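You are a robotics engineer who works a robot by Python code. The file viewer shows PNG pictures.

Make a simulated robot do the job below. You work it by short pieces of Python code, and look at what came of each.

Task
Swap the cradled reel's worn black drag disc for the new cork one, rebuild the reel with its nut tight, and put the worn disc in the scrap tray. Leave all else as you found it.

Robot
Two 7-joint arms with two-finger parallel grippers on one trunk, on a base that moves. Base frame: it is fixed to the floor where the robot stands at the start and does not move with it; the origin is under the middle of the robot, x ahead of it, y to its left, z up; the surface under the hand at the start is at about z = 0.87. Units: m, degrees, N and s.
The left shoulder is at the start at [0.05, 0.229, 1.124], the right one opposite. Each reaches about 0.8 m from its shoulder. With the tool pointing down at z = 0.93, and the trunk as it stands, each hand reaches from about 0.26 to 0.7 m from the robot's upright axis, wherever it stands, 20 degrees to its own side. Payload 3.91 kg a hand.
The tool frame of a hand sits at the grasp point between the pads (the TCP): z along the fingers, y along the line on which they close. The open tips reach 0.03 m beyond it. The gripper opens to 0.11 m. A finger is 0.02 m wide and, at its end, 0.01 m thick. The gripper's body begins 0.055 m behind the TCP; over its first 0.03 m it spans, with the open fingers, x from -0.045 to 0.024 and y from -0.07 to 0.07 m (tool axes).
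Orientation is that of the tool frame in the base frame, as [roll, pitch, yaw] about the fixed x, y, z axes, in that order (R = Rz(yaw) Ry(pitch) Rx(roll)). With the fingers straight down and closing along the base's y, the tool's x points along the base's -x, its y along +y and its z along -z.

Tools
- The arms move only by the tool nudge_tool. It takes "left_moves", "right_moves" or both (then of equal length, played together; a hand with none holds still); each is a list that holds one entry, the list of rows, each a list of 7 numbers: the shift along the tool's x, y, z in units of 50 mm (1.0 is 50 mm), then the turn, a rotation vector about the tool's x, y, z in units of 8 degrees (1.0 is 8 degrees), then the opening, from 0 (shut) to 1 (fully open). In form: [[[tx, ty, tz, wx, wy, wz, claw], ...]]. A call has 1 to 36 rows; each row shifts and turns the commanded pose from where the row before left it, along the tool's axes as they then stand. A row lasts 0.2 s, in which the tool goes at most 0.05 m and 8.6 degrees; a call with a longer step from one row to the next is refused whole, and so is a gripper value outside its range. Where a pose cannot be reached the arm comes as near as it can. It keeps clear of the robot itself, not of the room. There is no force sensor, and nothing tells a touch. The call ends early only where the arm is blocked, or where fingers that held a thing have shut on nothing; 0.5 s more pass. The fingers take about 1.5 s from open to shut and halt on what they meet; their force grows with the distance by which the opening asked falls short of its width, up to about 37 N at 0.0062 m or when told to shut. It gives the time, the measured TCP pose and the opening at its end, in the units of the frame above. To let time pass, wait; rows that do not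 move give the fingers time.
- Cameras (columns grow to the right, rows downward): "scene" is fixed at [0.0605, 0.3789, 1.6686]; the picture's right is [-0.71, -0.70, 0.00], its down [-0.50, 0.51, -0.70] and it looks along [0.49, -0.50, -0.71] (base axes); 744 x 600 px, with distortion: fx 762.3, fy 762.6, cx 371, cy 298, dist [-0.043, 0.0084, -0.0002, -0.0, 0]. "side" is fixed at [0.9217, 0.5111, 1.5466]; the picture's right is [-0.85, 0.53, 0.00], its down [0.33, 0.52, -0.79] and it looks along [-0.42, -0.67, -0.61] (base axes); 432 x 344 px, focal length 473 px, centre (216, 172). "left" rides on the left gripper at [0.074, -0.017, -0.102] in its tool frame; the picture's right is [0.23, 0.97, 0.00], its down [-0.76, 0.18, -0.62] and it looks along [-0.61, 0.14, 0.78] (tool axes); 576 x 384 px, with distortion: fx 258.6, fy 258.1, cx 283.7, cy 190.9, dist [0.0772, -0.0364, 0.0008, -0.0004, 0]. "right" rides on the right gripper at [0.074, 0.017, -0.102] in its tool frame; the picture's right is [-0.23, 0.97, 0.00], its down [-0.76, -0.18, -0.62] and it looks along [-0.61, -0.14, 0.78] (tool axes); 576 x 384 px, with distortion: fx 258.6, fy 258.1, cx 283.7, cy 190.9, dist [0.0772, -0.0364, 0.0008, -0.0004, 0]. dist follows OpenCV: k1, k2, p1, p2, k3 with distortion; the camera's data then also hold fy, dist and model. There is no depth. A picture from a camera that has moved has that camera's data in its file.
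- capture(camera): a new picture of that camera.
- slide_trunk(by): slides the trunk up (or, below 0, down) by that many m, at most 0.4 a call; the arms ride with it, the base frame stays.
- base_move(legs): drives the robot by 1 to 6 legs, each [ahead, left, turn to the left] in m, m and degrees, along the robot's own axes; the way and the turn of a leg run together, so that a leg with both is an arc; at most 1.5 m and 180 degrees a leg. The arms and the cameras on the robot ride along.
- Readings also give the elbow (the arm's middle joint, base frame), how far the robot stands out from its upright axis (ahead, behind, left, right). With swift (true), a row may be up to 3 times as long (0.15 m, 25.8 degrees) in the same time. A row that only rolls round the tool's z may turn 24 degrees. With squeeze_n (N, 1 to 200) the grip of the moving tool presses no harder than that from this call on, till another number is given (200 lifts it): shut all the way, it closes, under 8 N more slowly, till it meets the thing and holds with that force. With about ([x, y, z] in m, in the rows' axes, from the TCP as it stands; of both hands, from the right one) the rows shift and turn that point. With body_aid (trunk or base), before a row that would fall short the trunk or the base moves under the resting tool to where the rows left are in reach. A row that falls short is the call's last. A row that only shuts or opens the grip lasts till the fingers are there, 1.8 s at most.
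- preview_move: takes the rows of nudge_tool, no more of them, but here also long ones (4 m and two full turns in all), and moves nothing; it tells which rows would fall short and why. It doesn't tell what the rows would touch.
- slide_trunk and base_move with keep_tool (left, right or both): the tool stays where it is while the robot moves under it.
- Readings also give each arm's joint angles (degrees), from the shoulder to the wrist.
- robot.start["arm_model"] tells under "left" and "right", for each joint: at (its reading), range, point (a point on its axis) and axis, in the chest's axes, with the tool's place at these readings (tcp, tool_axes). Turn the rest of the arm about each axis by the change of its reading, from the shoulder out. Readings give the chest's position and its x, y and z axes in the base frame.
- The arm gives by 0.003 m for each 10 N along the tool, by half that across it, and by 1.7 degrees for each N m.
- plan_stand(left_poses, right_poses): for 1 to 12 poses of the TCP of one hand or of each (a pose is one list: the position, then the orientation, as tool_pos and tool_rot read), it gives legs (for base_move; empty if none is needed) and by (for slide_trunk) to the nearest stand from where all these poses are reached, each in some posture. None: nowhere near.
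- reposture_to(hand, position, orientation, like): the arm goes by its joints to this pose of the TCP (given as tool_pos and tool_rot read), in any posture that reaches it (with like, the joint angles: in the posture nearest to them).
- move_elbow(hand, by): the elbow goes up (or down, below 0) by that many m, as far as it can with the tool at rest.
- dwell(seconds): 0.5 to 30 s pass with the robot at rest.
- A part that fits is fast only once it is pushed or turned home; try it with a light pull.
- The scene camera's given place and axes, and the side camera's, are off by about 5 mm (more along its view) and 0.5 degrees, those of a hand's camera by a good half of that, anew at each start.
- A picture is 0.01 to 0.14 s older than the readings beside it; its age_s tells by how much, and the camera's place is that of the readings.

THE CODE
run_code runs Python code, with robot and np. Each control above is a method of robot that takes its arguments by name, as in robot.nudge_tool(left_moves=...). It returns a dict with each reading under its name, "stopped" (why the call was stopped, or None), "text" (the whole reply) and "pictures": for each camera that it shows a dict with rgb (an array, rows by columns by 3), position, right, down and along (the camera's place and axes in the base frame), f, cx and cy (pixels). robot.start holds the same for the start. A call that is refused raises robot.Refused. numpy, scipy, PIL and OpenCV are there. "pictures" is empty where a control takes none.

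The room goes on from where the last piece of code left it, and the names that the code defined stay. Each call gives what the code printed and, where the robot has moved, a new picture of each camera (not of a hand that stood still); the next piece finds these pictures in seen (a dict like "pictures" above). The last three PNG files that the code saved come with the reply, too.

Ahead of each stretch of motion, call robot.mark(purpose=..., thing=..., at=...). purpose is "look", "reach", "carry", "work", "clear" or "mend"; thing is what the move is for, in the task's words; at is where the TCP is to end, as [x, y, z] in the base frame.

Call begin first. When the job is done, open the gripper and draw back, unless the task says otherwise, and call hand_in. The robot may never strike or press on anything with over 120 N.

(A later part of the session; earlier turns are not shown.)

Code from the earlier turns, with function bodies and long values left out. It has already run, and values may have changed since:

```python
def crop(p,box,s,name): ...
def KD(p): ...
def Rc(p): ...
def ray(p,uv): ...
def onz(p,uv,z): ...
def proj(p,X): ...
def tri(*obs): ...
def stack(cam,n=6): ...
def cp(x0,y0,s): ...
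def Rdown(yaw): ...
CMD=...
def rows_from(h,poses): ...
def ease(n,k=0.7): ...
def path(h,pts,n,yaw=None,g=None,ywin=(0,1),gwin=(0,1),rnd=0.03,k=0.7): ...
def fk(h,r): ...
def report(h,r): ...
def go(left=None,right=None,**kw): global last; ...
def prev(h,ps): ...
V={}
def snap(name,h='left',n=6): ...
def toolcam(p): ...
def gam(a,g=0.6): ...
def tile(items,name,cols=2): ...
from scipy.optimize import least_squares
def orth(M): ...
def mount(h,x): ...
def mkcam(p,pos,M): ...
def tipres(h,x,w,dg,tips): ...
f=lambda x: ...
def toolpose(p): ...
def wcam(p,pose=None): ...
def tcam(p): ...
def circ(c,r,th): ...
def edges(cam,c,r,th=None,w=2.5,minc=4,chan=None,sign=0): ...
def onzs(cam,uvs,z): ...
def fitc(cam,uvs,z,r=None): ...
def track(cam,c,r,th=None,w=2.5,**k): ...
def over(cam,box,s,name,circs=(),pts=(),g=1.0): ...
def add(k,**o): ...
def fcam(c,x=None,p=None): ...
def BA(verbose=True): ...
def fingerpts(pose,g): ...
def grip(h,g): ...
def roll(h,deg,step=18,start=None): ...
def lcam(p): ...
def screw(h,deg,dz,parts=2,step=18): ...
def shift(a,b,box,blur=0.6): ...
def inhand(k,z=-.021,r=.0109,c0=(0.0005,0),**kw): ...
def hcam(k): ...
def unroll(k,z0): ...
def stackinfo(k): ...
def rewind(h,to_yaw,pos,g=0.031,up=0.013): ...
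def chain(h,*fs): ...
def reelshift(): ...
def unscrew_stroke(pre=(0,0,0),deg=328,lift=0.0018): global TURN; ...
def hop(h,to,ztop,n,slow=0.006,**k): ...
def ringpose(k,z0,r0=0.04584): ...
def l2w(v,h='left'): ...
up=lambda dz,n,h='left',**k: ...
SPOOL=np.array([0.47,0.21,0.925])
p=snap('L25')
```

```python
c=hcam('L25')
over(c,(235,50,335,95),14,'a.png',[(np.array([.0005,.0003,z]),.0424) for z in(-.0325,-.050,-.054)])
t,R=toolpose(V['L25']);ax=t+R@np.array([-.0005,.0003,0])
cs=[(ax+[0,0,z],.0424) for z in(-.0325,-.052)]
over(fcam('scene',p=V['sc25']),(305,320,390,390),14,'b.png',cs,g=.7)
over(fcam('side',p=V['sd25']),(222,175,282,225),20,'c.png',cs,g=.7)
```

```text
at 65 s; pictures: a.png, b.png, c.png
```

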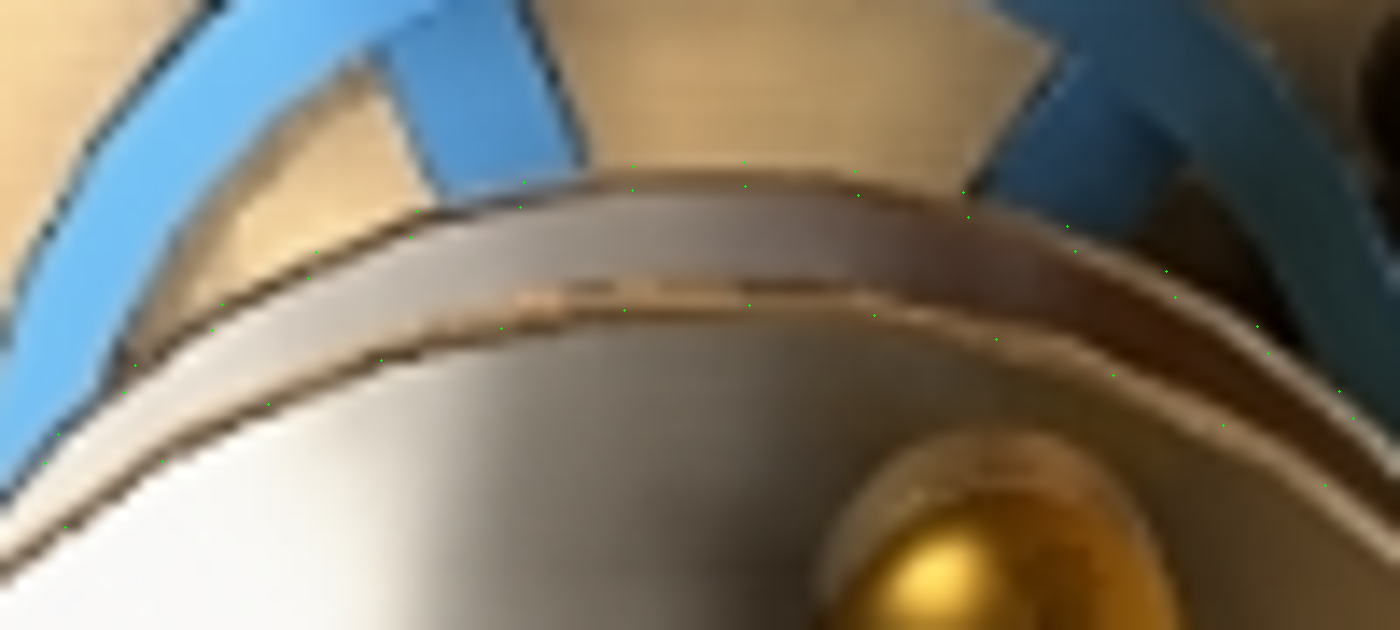

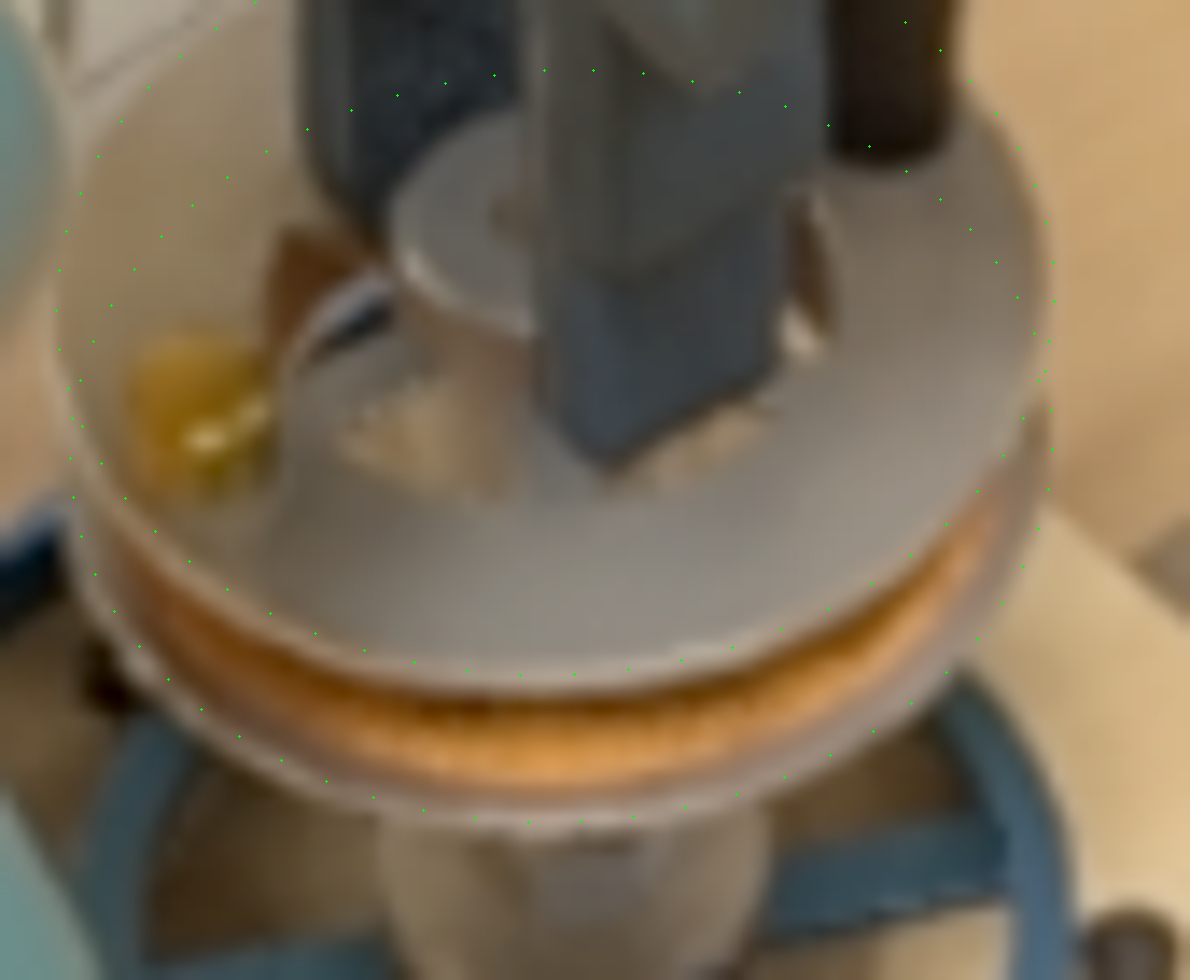

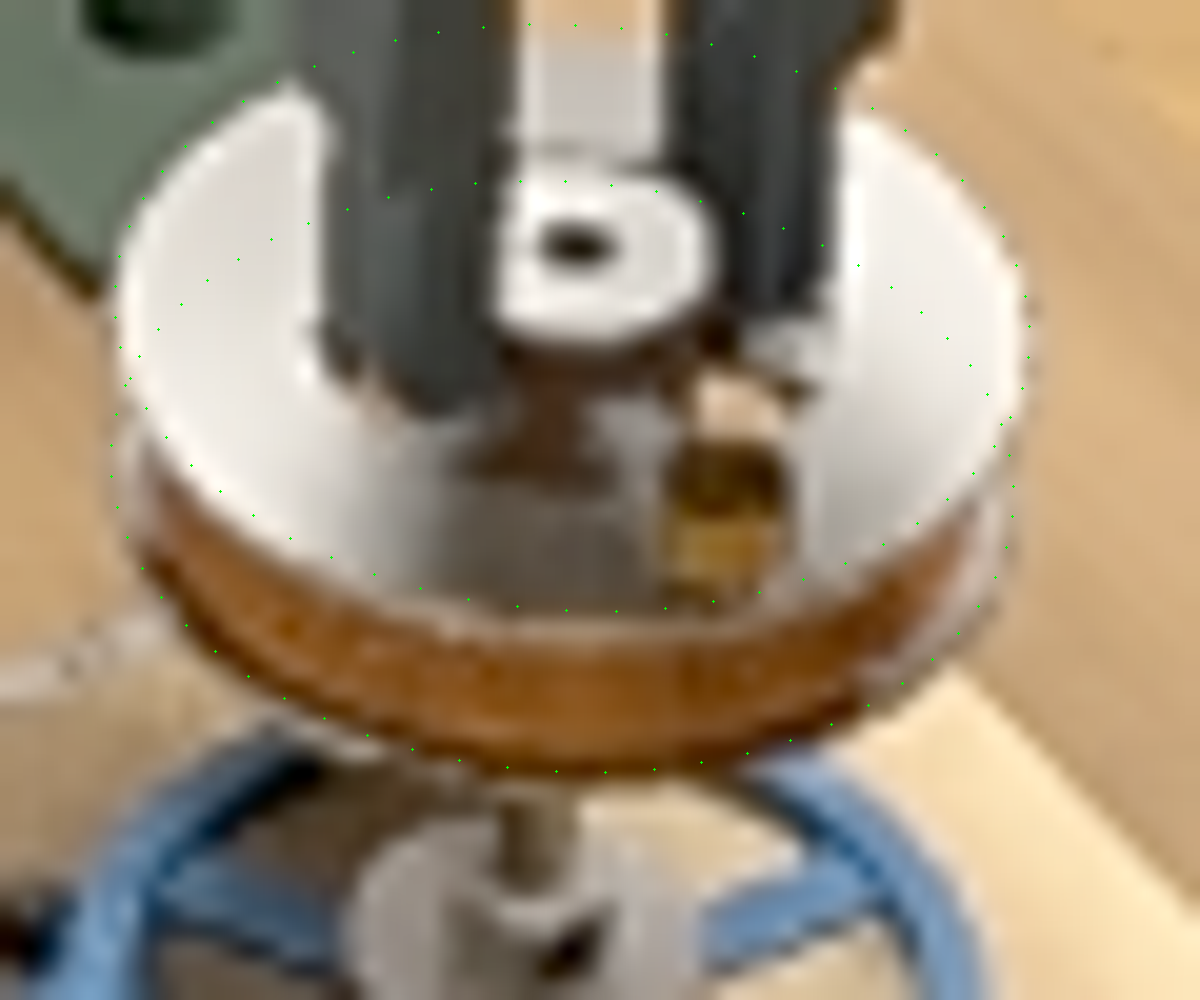

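```python
SPOOL=np.array([0.47,0.21,0.9235])
r=go(left=chain('left',lambda:path('left',[[0.475,0.185,1.005],SPOOL+[0,0,.03],SPOOL+[0,0,.006]],11,rnd=.04),lambda:path('left',[SPOOL],3)));p=snap('L26')
V['sc26'],V['sd26']=stack('scene'),stack('side')
print(inhand('L26',-.0215,.012,c0=(0,0),w=2.5),inhand('L26',-.0325,.0425))
tile([(V['L26']['rgb'],(195,35,395,215),3.5),(gam(V['sc26']['rgb'],.7),(295,330,405,430),6.3),(gam(V['sd26']['rgb'],.7),(205,185,290,255),8.2),(gam(V['sd26']['rgb'],.7),(295,255,380,325),8.2)],'c.png',2)
ax=np.array([.5056,-.0205,0])
over(fcam('scene',p=V['sc26']),(322,352,370,400),24,'a.png',[(ax+[0,0,z],r_) for z,r_ in((.9445,.002),(.914,.008),(.904,.0175),(.897,.0185))],g=.7)
over(fcam('side',p=V['sd26']),(233,203,265,235),32,'b.png',[(ax+[0,0,z],r_) for z,r_ in((.9445,.002),(.914,.008),(.904,.0175),(.897,.0185))],g=.7)
```

```text
left t 67.8 stop None cmd [0.47   0.21   0.9235] yaw 442.0 | meas-cmd mm [ 0.   0.8 -1.6] fk-cmd [-1.1  1.8 -1. ] rot err [ 0.1  -0.01  0.3 ] gap 0.0239 q [110.3, 62.1, -118.0, 102.7, -83.0, 78.5, 120.1] chest [0.0181, -0.1177, 1.1235]
(array([ -0.5 ,  -0.22, -21.5 ]), np.float64(11.8), np.float64(0.07)) (array([  0.47,   0.18, -32.5 ]), np.float64(42.33), np.float64(0.18))
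at 68 s; pictures: scene, left, side, c.png, a.png, b.png
```

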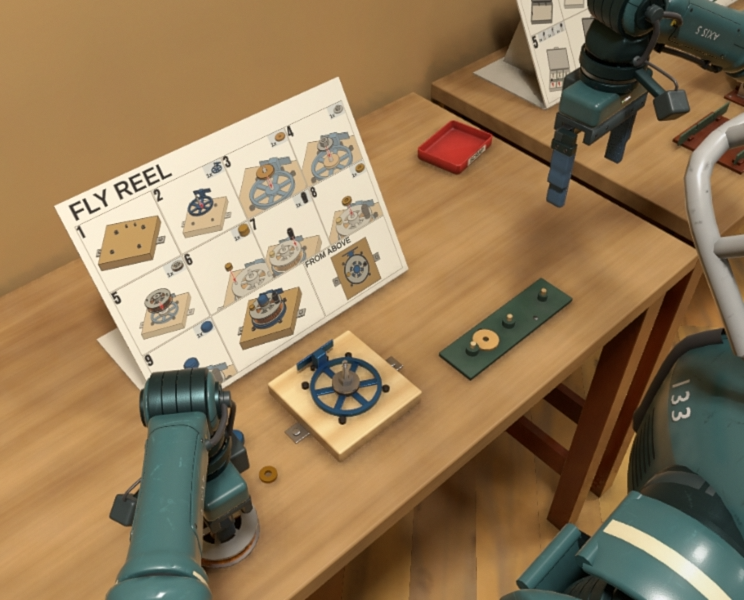

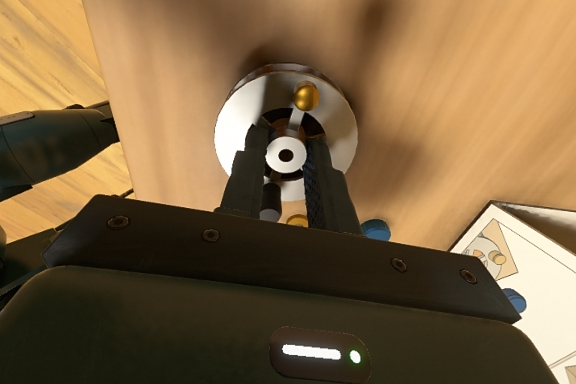

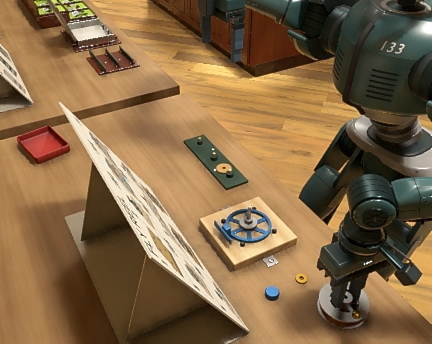

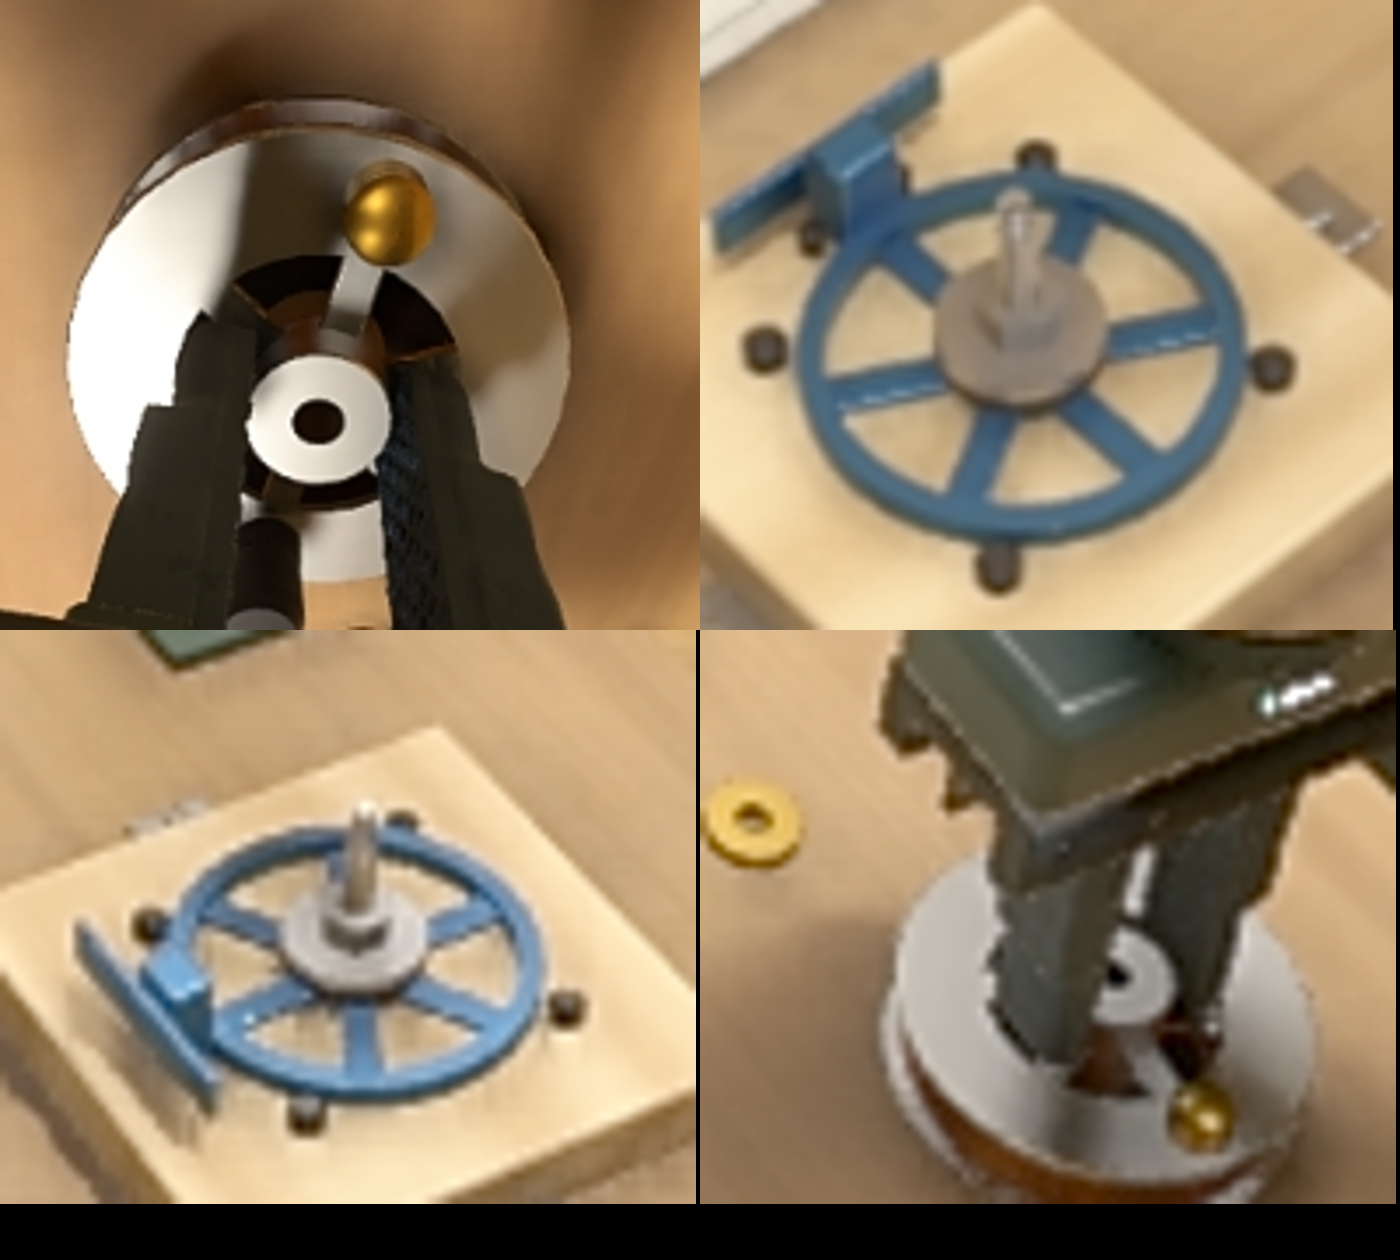

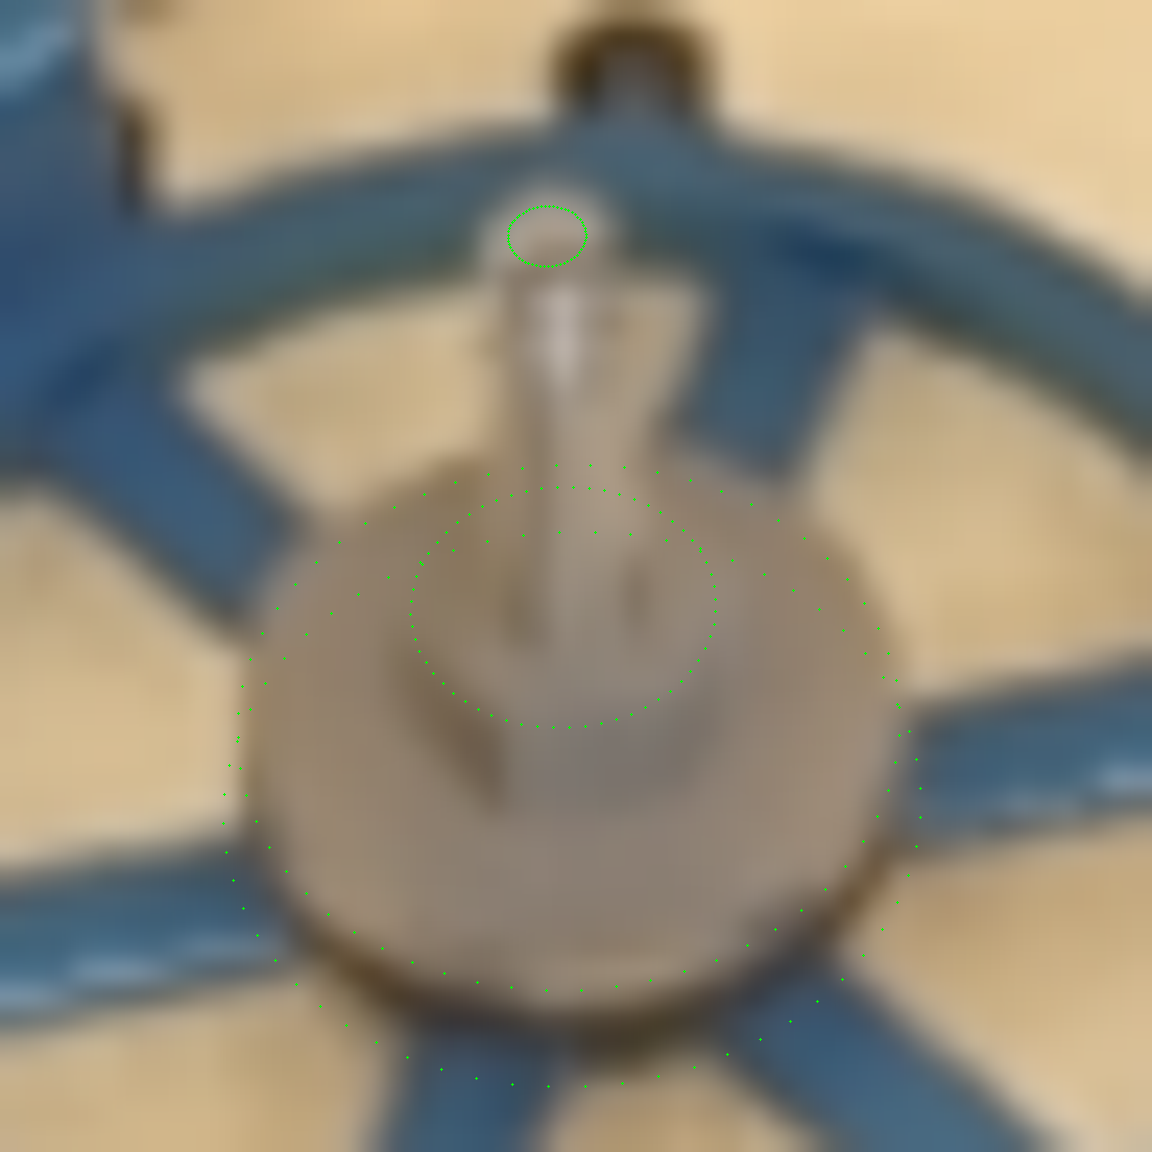

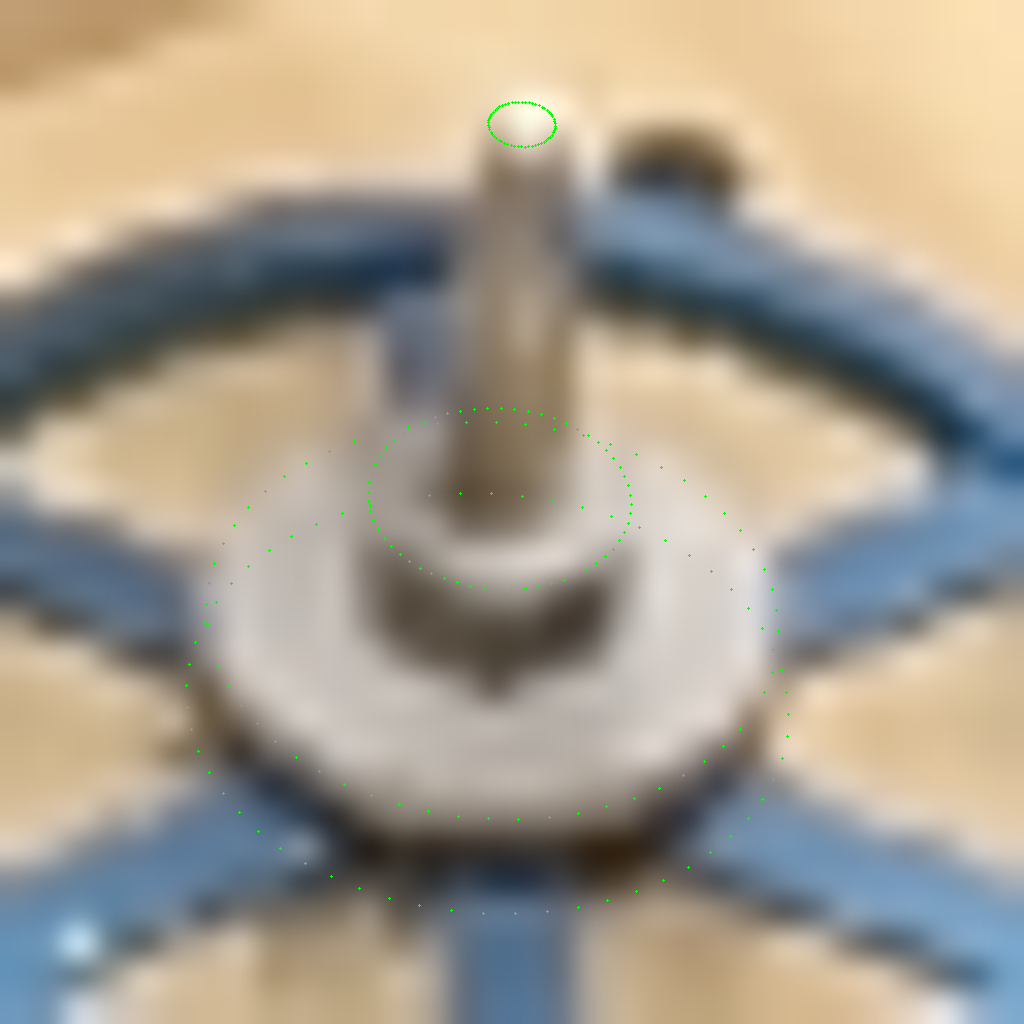

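```python
robot.mark(purpose='clear',thing='spool',at=[0.47,0.21,0.96])
r=go(left=grip('left',0.032));p=snap('L27');print(inhand('L27',-.0215,.012,c0=(0,0),w=2.5),inhand('L27',-.0325,.0425))
robot.mark(purpose='reach',thing='grey drive plate',at=[0.5055,-0.0208,0.9365])
r=go(left=hop('left',[0.5052,-0.0214,0.9368],1.005,14,yaw=413,g=.028,ywin=(.2,.7),gwin=(.2,.6),rnd=.025));p=snap('L28')
print(ringpose('L28',-.04)*1e3,inhand('L28',-.0325,.0175,w=2.5))
crop(gam(p['rgb'],.8),(195,35,375,215),7,'a.png')
```

```text
left t 68.3 stop None cmd [0.47   0.21   0.9235] yaw 442.0 | meas-cmd mm [-0.1  0.6 -1.6] fk-cmd [-0.9  1.2 -0.9] rot err [ 0.2  -0.03  0.2 ] gap 0.0322 q [110.3, 62.0, -118.0, 102.7, -83.0, 78.5, 120.1] chest [0.0181, -0.1178, 1.1235]
(array([ -0.51,  -0.31, -21.5 ]), np.float64(11.82), np.float64(0.07)) (array([  0.46,   0.19, -32.5 ]), np.float64(42.3), np.float64(0.17))
left t 71.9 stop None cmd [ 0.5052 -0.0214  0.9368] yaw 413.0 | meas-cmd mm [ 1.9  0.6 -0.2] fk-cmd [ 0.8  0.8 -0.9] rot err [ 0.02 -0.14  0.4 ] gap 0.029 q [105.0, 25.7, -110.3, 91.0, -76.4, 76.5, 114.9] chest [0.0181, -0.1178, 1.1238]
[  0.6141  -0.4328 -37.5847] (array([  1.08,  -0.58, -32.5 ]), np.float64(17.61), np.float64(0.1))
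at 72 s; pictures: scene, left, side, a.png
```

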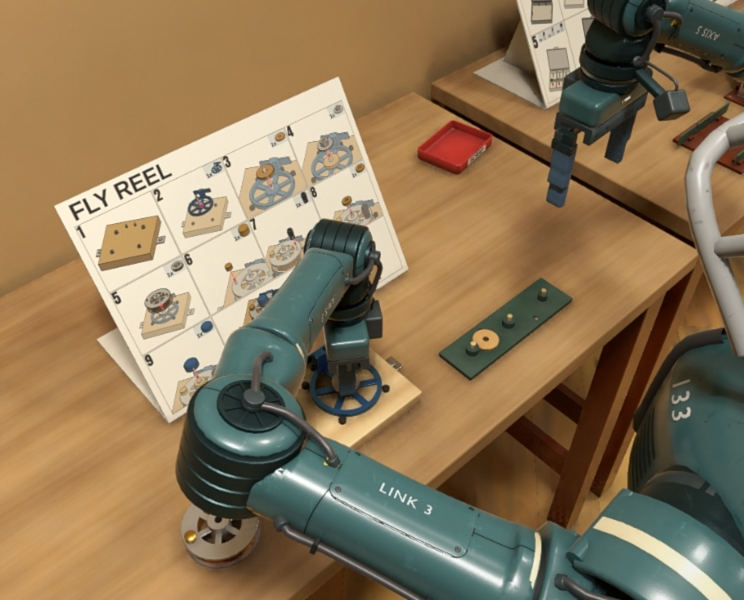

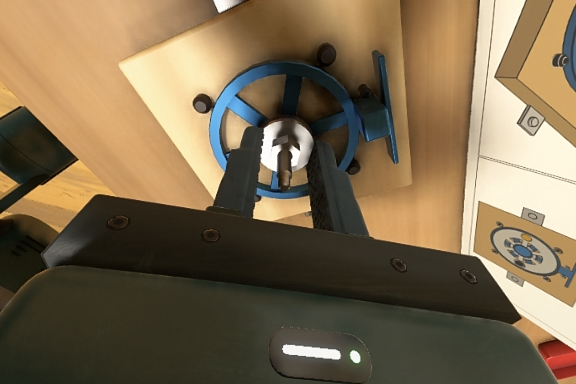

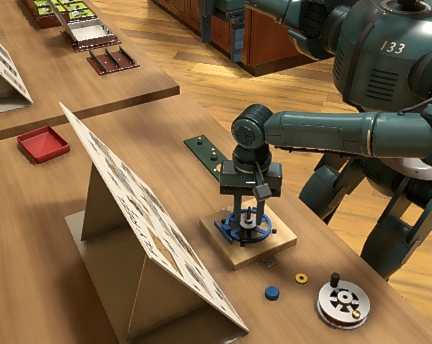

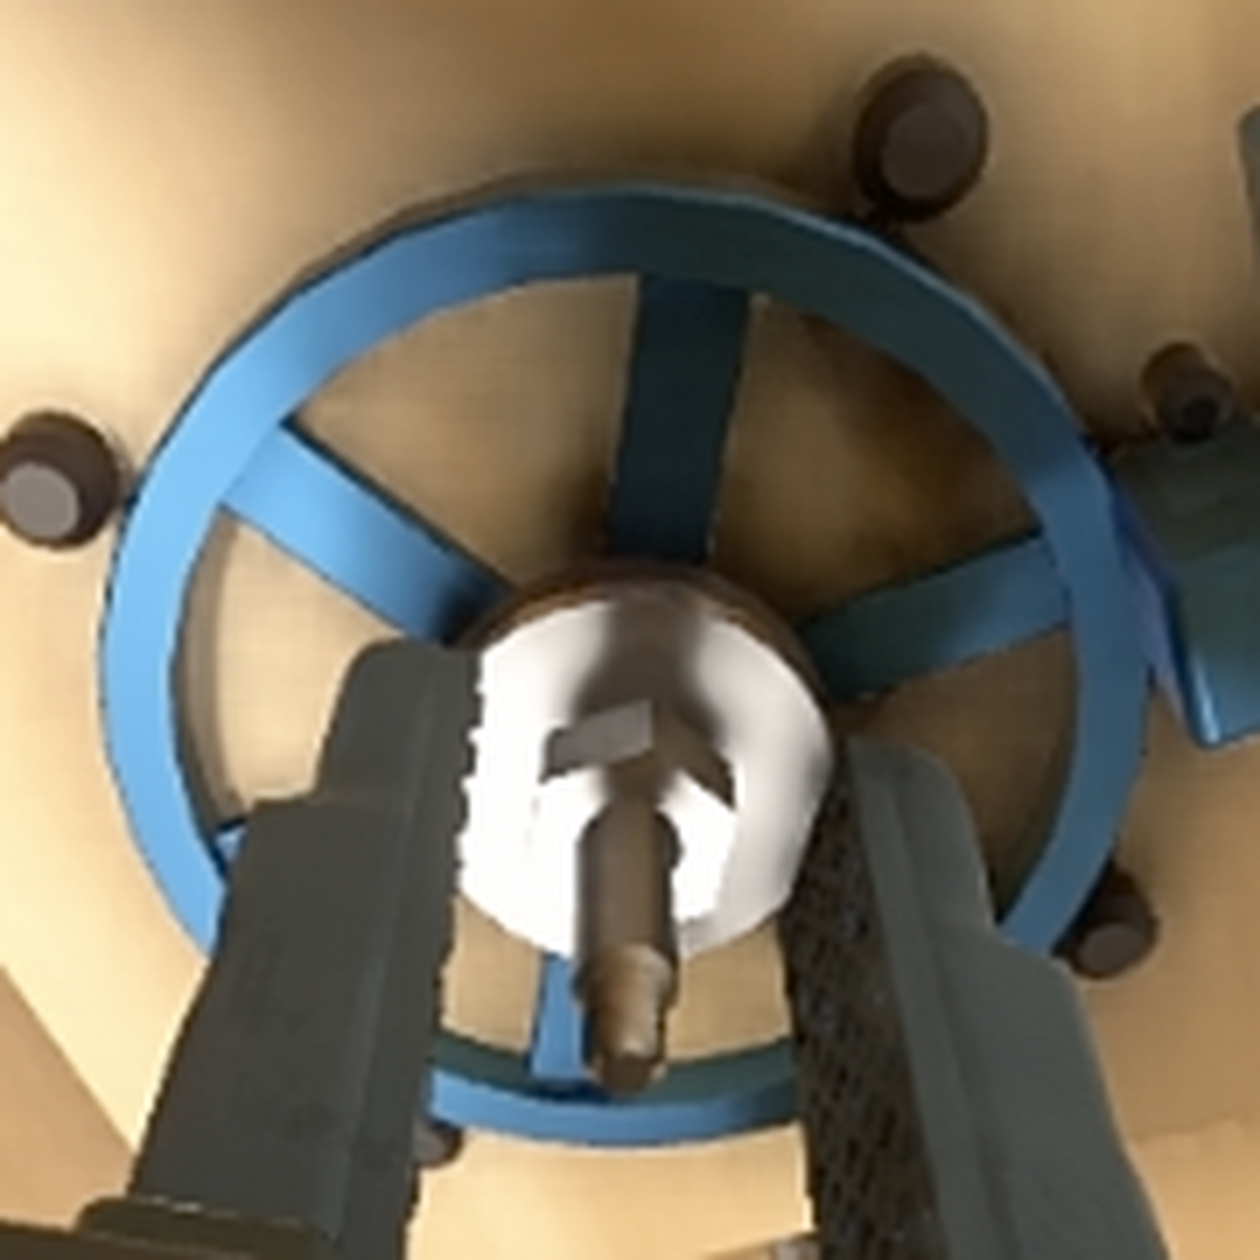

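```python
q=cp(195,35,7);c=hcam('L28')
def hexang(c,uvs,z):
    X=onzs(c,uvs,z)[:,:2]  # corners in the order: image left, nearest, image right
    f=lambda x:(X-(x[:2]+x[2]*np.c_[np.cos(x[3]+np.radians([240,180,120])),np.sin(x[3]+np.radians([240,180,120]))])).ravel()
    s=least_squares(f,[0,0,.009,0],x_scale=[.001,.001,.001,.1]);return (s.x[:3]*1e3).round(2),np.degrees(s.x[3]).round(1),np.abs(s.fun).max()*1e3
print('top',hexang(c,[q(540,781),q(651,749),q(736,810)],-.0225),'bottom',hexang(c,[q(548,731),q(650,700),q(729,762)],-.0315))
def ring2(k,z0,cam=None,show=None):
    """centre of the frame ring's top face (outer edge, all round) for a known radius"""
    c=hcam(k) if cam is None else cam;cen=np.array([0.0005,0,z0]) if np.ndim(z0)==0 else np.array(z0)
    for i in range(4):
        b=track(c,cen,.0460,w=3 if i==0 else 1.5,th=np.arange(0,360,1.5),chan=(1,0,-1),minc=8);o=c['position'];cen=o+(b[0]-o)*.0460/b[1]
    if show: over(c,show,5,'ring.png',[(cen,.046)],[b[3]])
    return cen
print(ring2('L28',-.038,show=(195,35,375,215))*1e3,toolpose(V['L28'])[0])
for z in(-.032,-.031,-.030):print(inhand('L28',z,.0175,w=2.5))
for z in(.007,.008,.009): print('tip',onz(c,q(622,1073),z)*1e3)
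```

```text
top (array([ 0.21, -0.66,  9.12]), np.float64(3.4), np.float64(0.20902335734171268)) bottom (array([ 0.36, -0.67,  8.92]), np.float64(2.4), np.float64(0.07793490464590332))
[  1.5036  -0.7664 -40.3242] [ 0.5062 -0.0205  0.9361]
(array([  0.81,  -0.64, -32.  ]), np.float64(17.54), np.float64(0.11))
(array([  0.28,  -0.77, -31.  ]), np.float64(17.42), np.float64(0.11))
(array([ -0.27,  -0.9 , -30.  ]), np.float64(17.29), np.float64(0.1))
tip [ 1.0833 -0.9744  7.    ]
tip [ 0.3321 -1.1443  8.    ]
tip [-0.4191 -1.3141  9.    ]
at 72 s; pictures: ring.png
```

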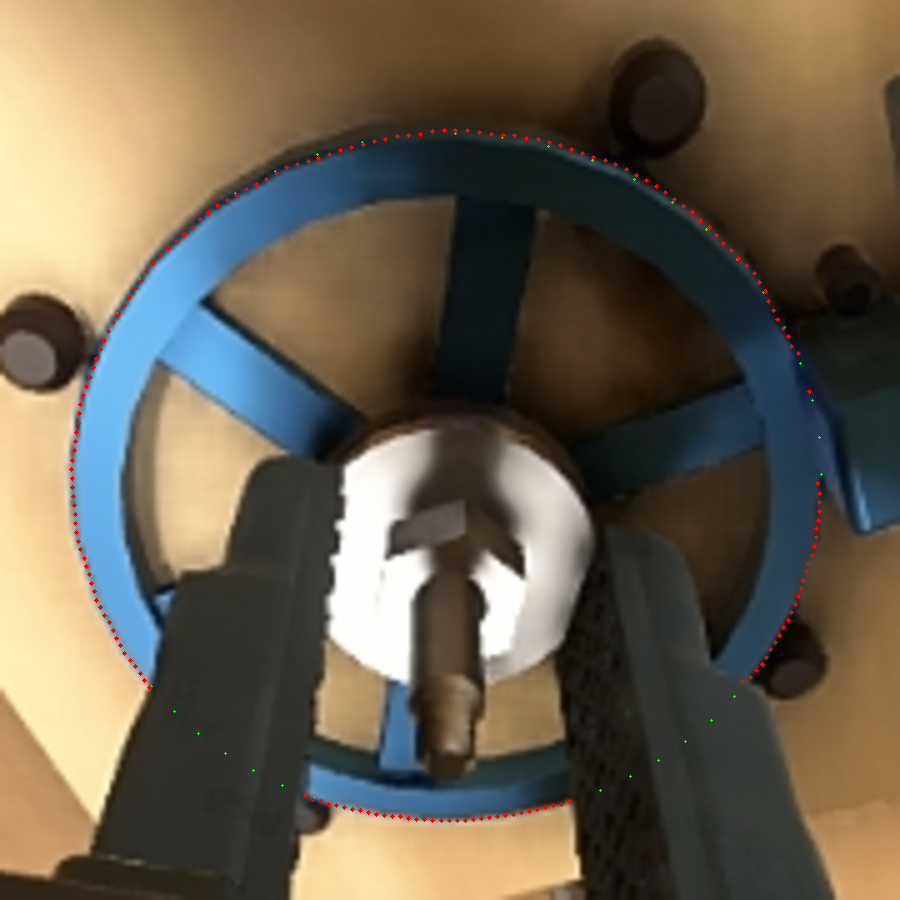

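```python
t=CMD['left']['p']+l2w([.0003,-.0006,0])
r=go(left=chain('left',lambda:path('left',[t],1,g=.022,yaw=416),lambda:grip('left',0)));p=snap('L29');PLATE_ON=dict(CMD['left'])
print(inhand('L29',-.0313,.0175,w=2.5),ringpose('L29',-.04)*1e3)
PLATE=np.array([0.42,0.115,0.9043])
robot.mark(purpose='carry',thing='grey drive plate',at=PLATE.tolist())
r=go(left=chain('left',up(.012,4),up(.040,6)));p=snap('L30');reelshift();V['sc30'],V['sd30']=V['sc'],V['sd']
print(inhand('L30',-.0313,.0175,w=2.5),ringpose('L30',-.09)*1e3)
tile([(gam(V['L29']['rgb'],.8),(195,35,375,215),3.8),(gam(V['L30']['rgb'],.8),(195,35,375,215),3.8),(gam(V['sc']['rgb'],.7),(305,340,395,425),7.6),(gam(V['sd']['rgb'],.7),(215,190,285,255),9.7)],'c.png',2)
```

```text
left t 72.5 stop None cmd [ 0.5045 -0.0213  0.9368] yaw 416.0 | meas-cmd mm [ 1.2  1.2 -0.8] fk-cmd [ 0.5  1.9 -1.4] rot err [ 0.08 -0.06  0.3 ] gap 0.0147 q [105.1, 25.9, -110.5, 91.3, -76.4, 76.4, 117.8] chest [0.0181, -0.1178, 1.1238]
(array([ -0.83,  -0.06, -31.3 ]), np.float64(17.3), np.float64(0.2)) [  0.32     0.7986 -35.3596]
left t 75.0 stop None cmd [ 0.5045 -0.0213  0.9888] yaw 416.0 | meas-cmd mm [2.  0.3 0.6] fk-cmd [ 0.5  0.8 -0.2] rot err [ 0.08 -0.06  0.2 ] gap 0.0147 q [110.5, 25.9, -108.4, 90.3, -71.5, 81.3, 116.5] chest [0.0181, -0.1178, 1.1233]
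   scene window (array([-0.81, -4.99]), 0.64)
   scene rim (array([ 0.07, -0.14]), 0.59)
   side foot (array([-0.36, -0.46]), 0.88)
(array([  0.9 ,   0.17, -31.3 ]), np.float64(17.52), np.float64(0.14)) [  0.1143  -0.136  -91.0159]
at 75 s; pictures: scene, left, side, c.png
```

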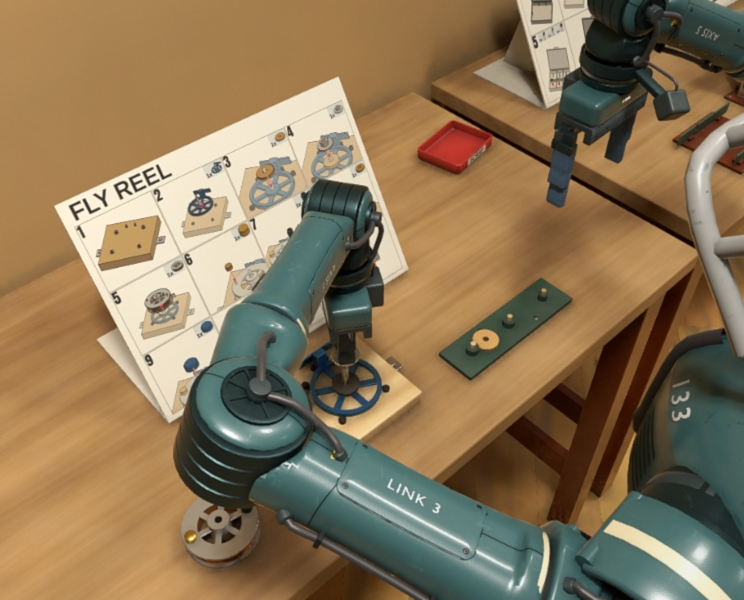

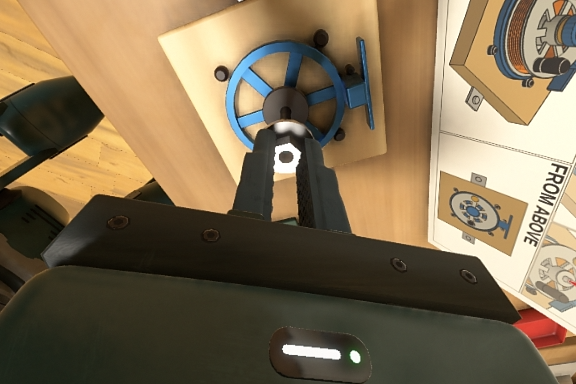

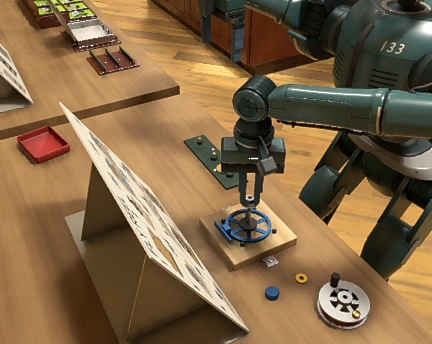

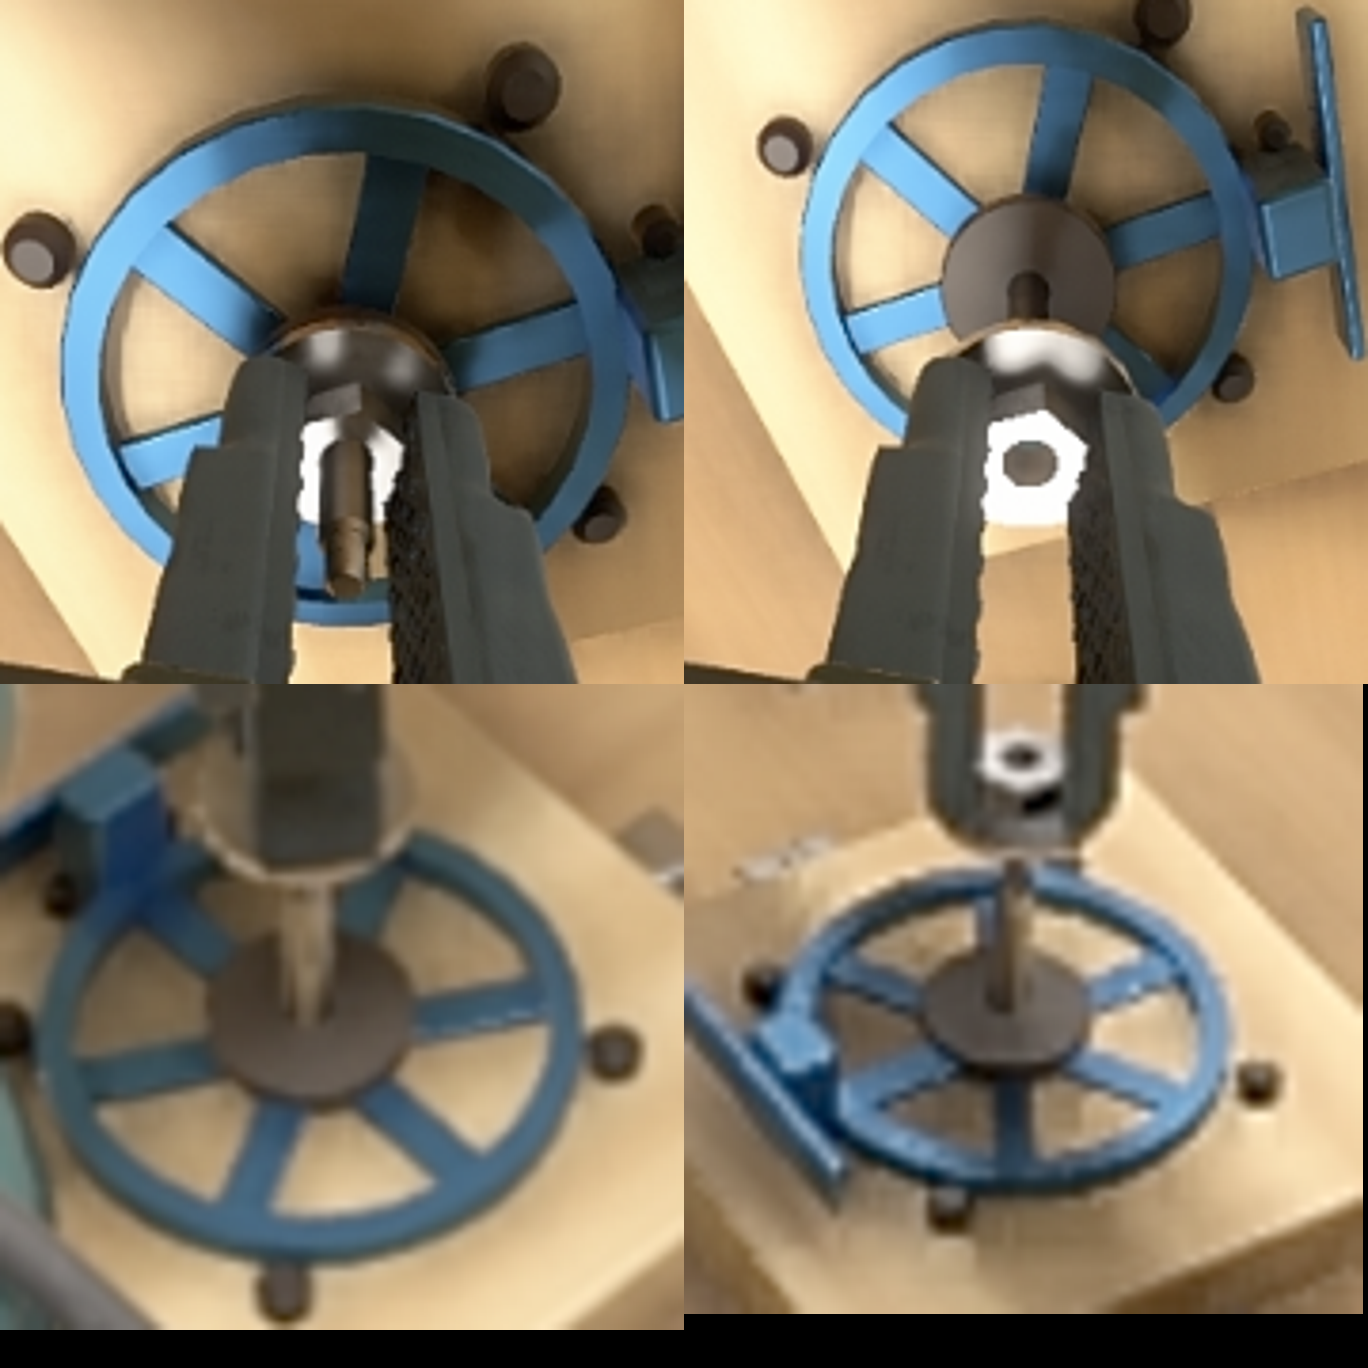

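```python
PLATE=np.array([0.57,0.20,0.9040])
robot.mark(purpose='carry',thing='grey drive plate',at=PLATE.tolist())
L=chain('left',lambda:path('left',[[0.512,0.0,1.0],[0.565,0.18,0.99],PLATE+[0,0,.03],PLATE+[0,0,.006]],11,rnd=.04),lambda:path('left',[PLATE],3))
Rr=path('right',[[0.44,-0.22,1.09],[0.504,-0.023,0.99]],14,yaw=180,g=0.048,k=1.0)
print(robot.preview_move(left_moves=[rows_from('left',L)],right_moves=[rows_from('right',Rr)])['text'])
print([round(float(np.linalg.norm(a[0]-b[0])),3) for a,b in zip(L,Rr)])
r=go(left=L,right=Rr);snap('L31');p=snap('R1','right');V['sc31'],V['sd31']=stack('scene'),stack('side')
for k in('L30','L31'):print(inhand(k,-.022,.0043,w=2))
crop(p,(160,0,410,215),5.5,'a.png')
tile([(gam(V['R0']['rgb']),(160,140,210,200),12),(gam(V['R0']['rgb']),(375,92,425,152),12),(gam(V['R1']['rgb']),(205,130,255,190),12),(gam(V['R1']['rgb']),(315,105,365,165),12)],'b.png')
```

```text
every row is in reach
[0.354, 0.356, 0.36, 0.363, 0.365, 0.364, 0.362, 0.353, 0.334, 0.311, 0.287, 0.266, 0.252, 0.248]
left t 78.1 stop None cmd [0.57  0.2   0.904] yaw 416.0 | meas-cmd mm [0.1 2.1 0.8] fk-cmd [-0.4  2.2  0. ] rot err [0.14 0.03 0.2 ] gap 0.0147 q [101.1, 45.0, -114.3, 74.7, -78.0, 76.5, 83.1] chest [0.0181, -0.1178, 1.1235]
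right t 78.1 stop None cmd [ 0.504 -0.023  0.99 ] yaw 180.0 | meas-cmd mm [-0.6  0.2  0.2] fk-cmd [-0.7  1.  -0.2] rot err [ 0.1  0.2 -0. ] gap 0.048 q [101.5, -7.3, -96.7, 60.3, -75.9, 88.8, -113.4] chest [0.0181, -0.1178, 1.1235]
(array([  0.61,   0.12, -22.  ]), np.float64(4.16), np.float64(0.06))
(array([  0.63,   0.1 , -22.  ]), np.float64(4.2), np.float64(0.06))
at 78 s; pictures: scene, right, left, side, a.png, b.png
```

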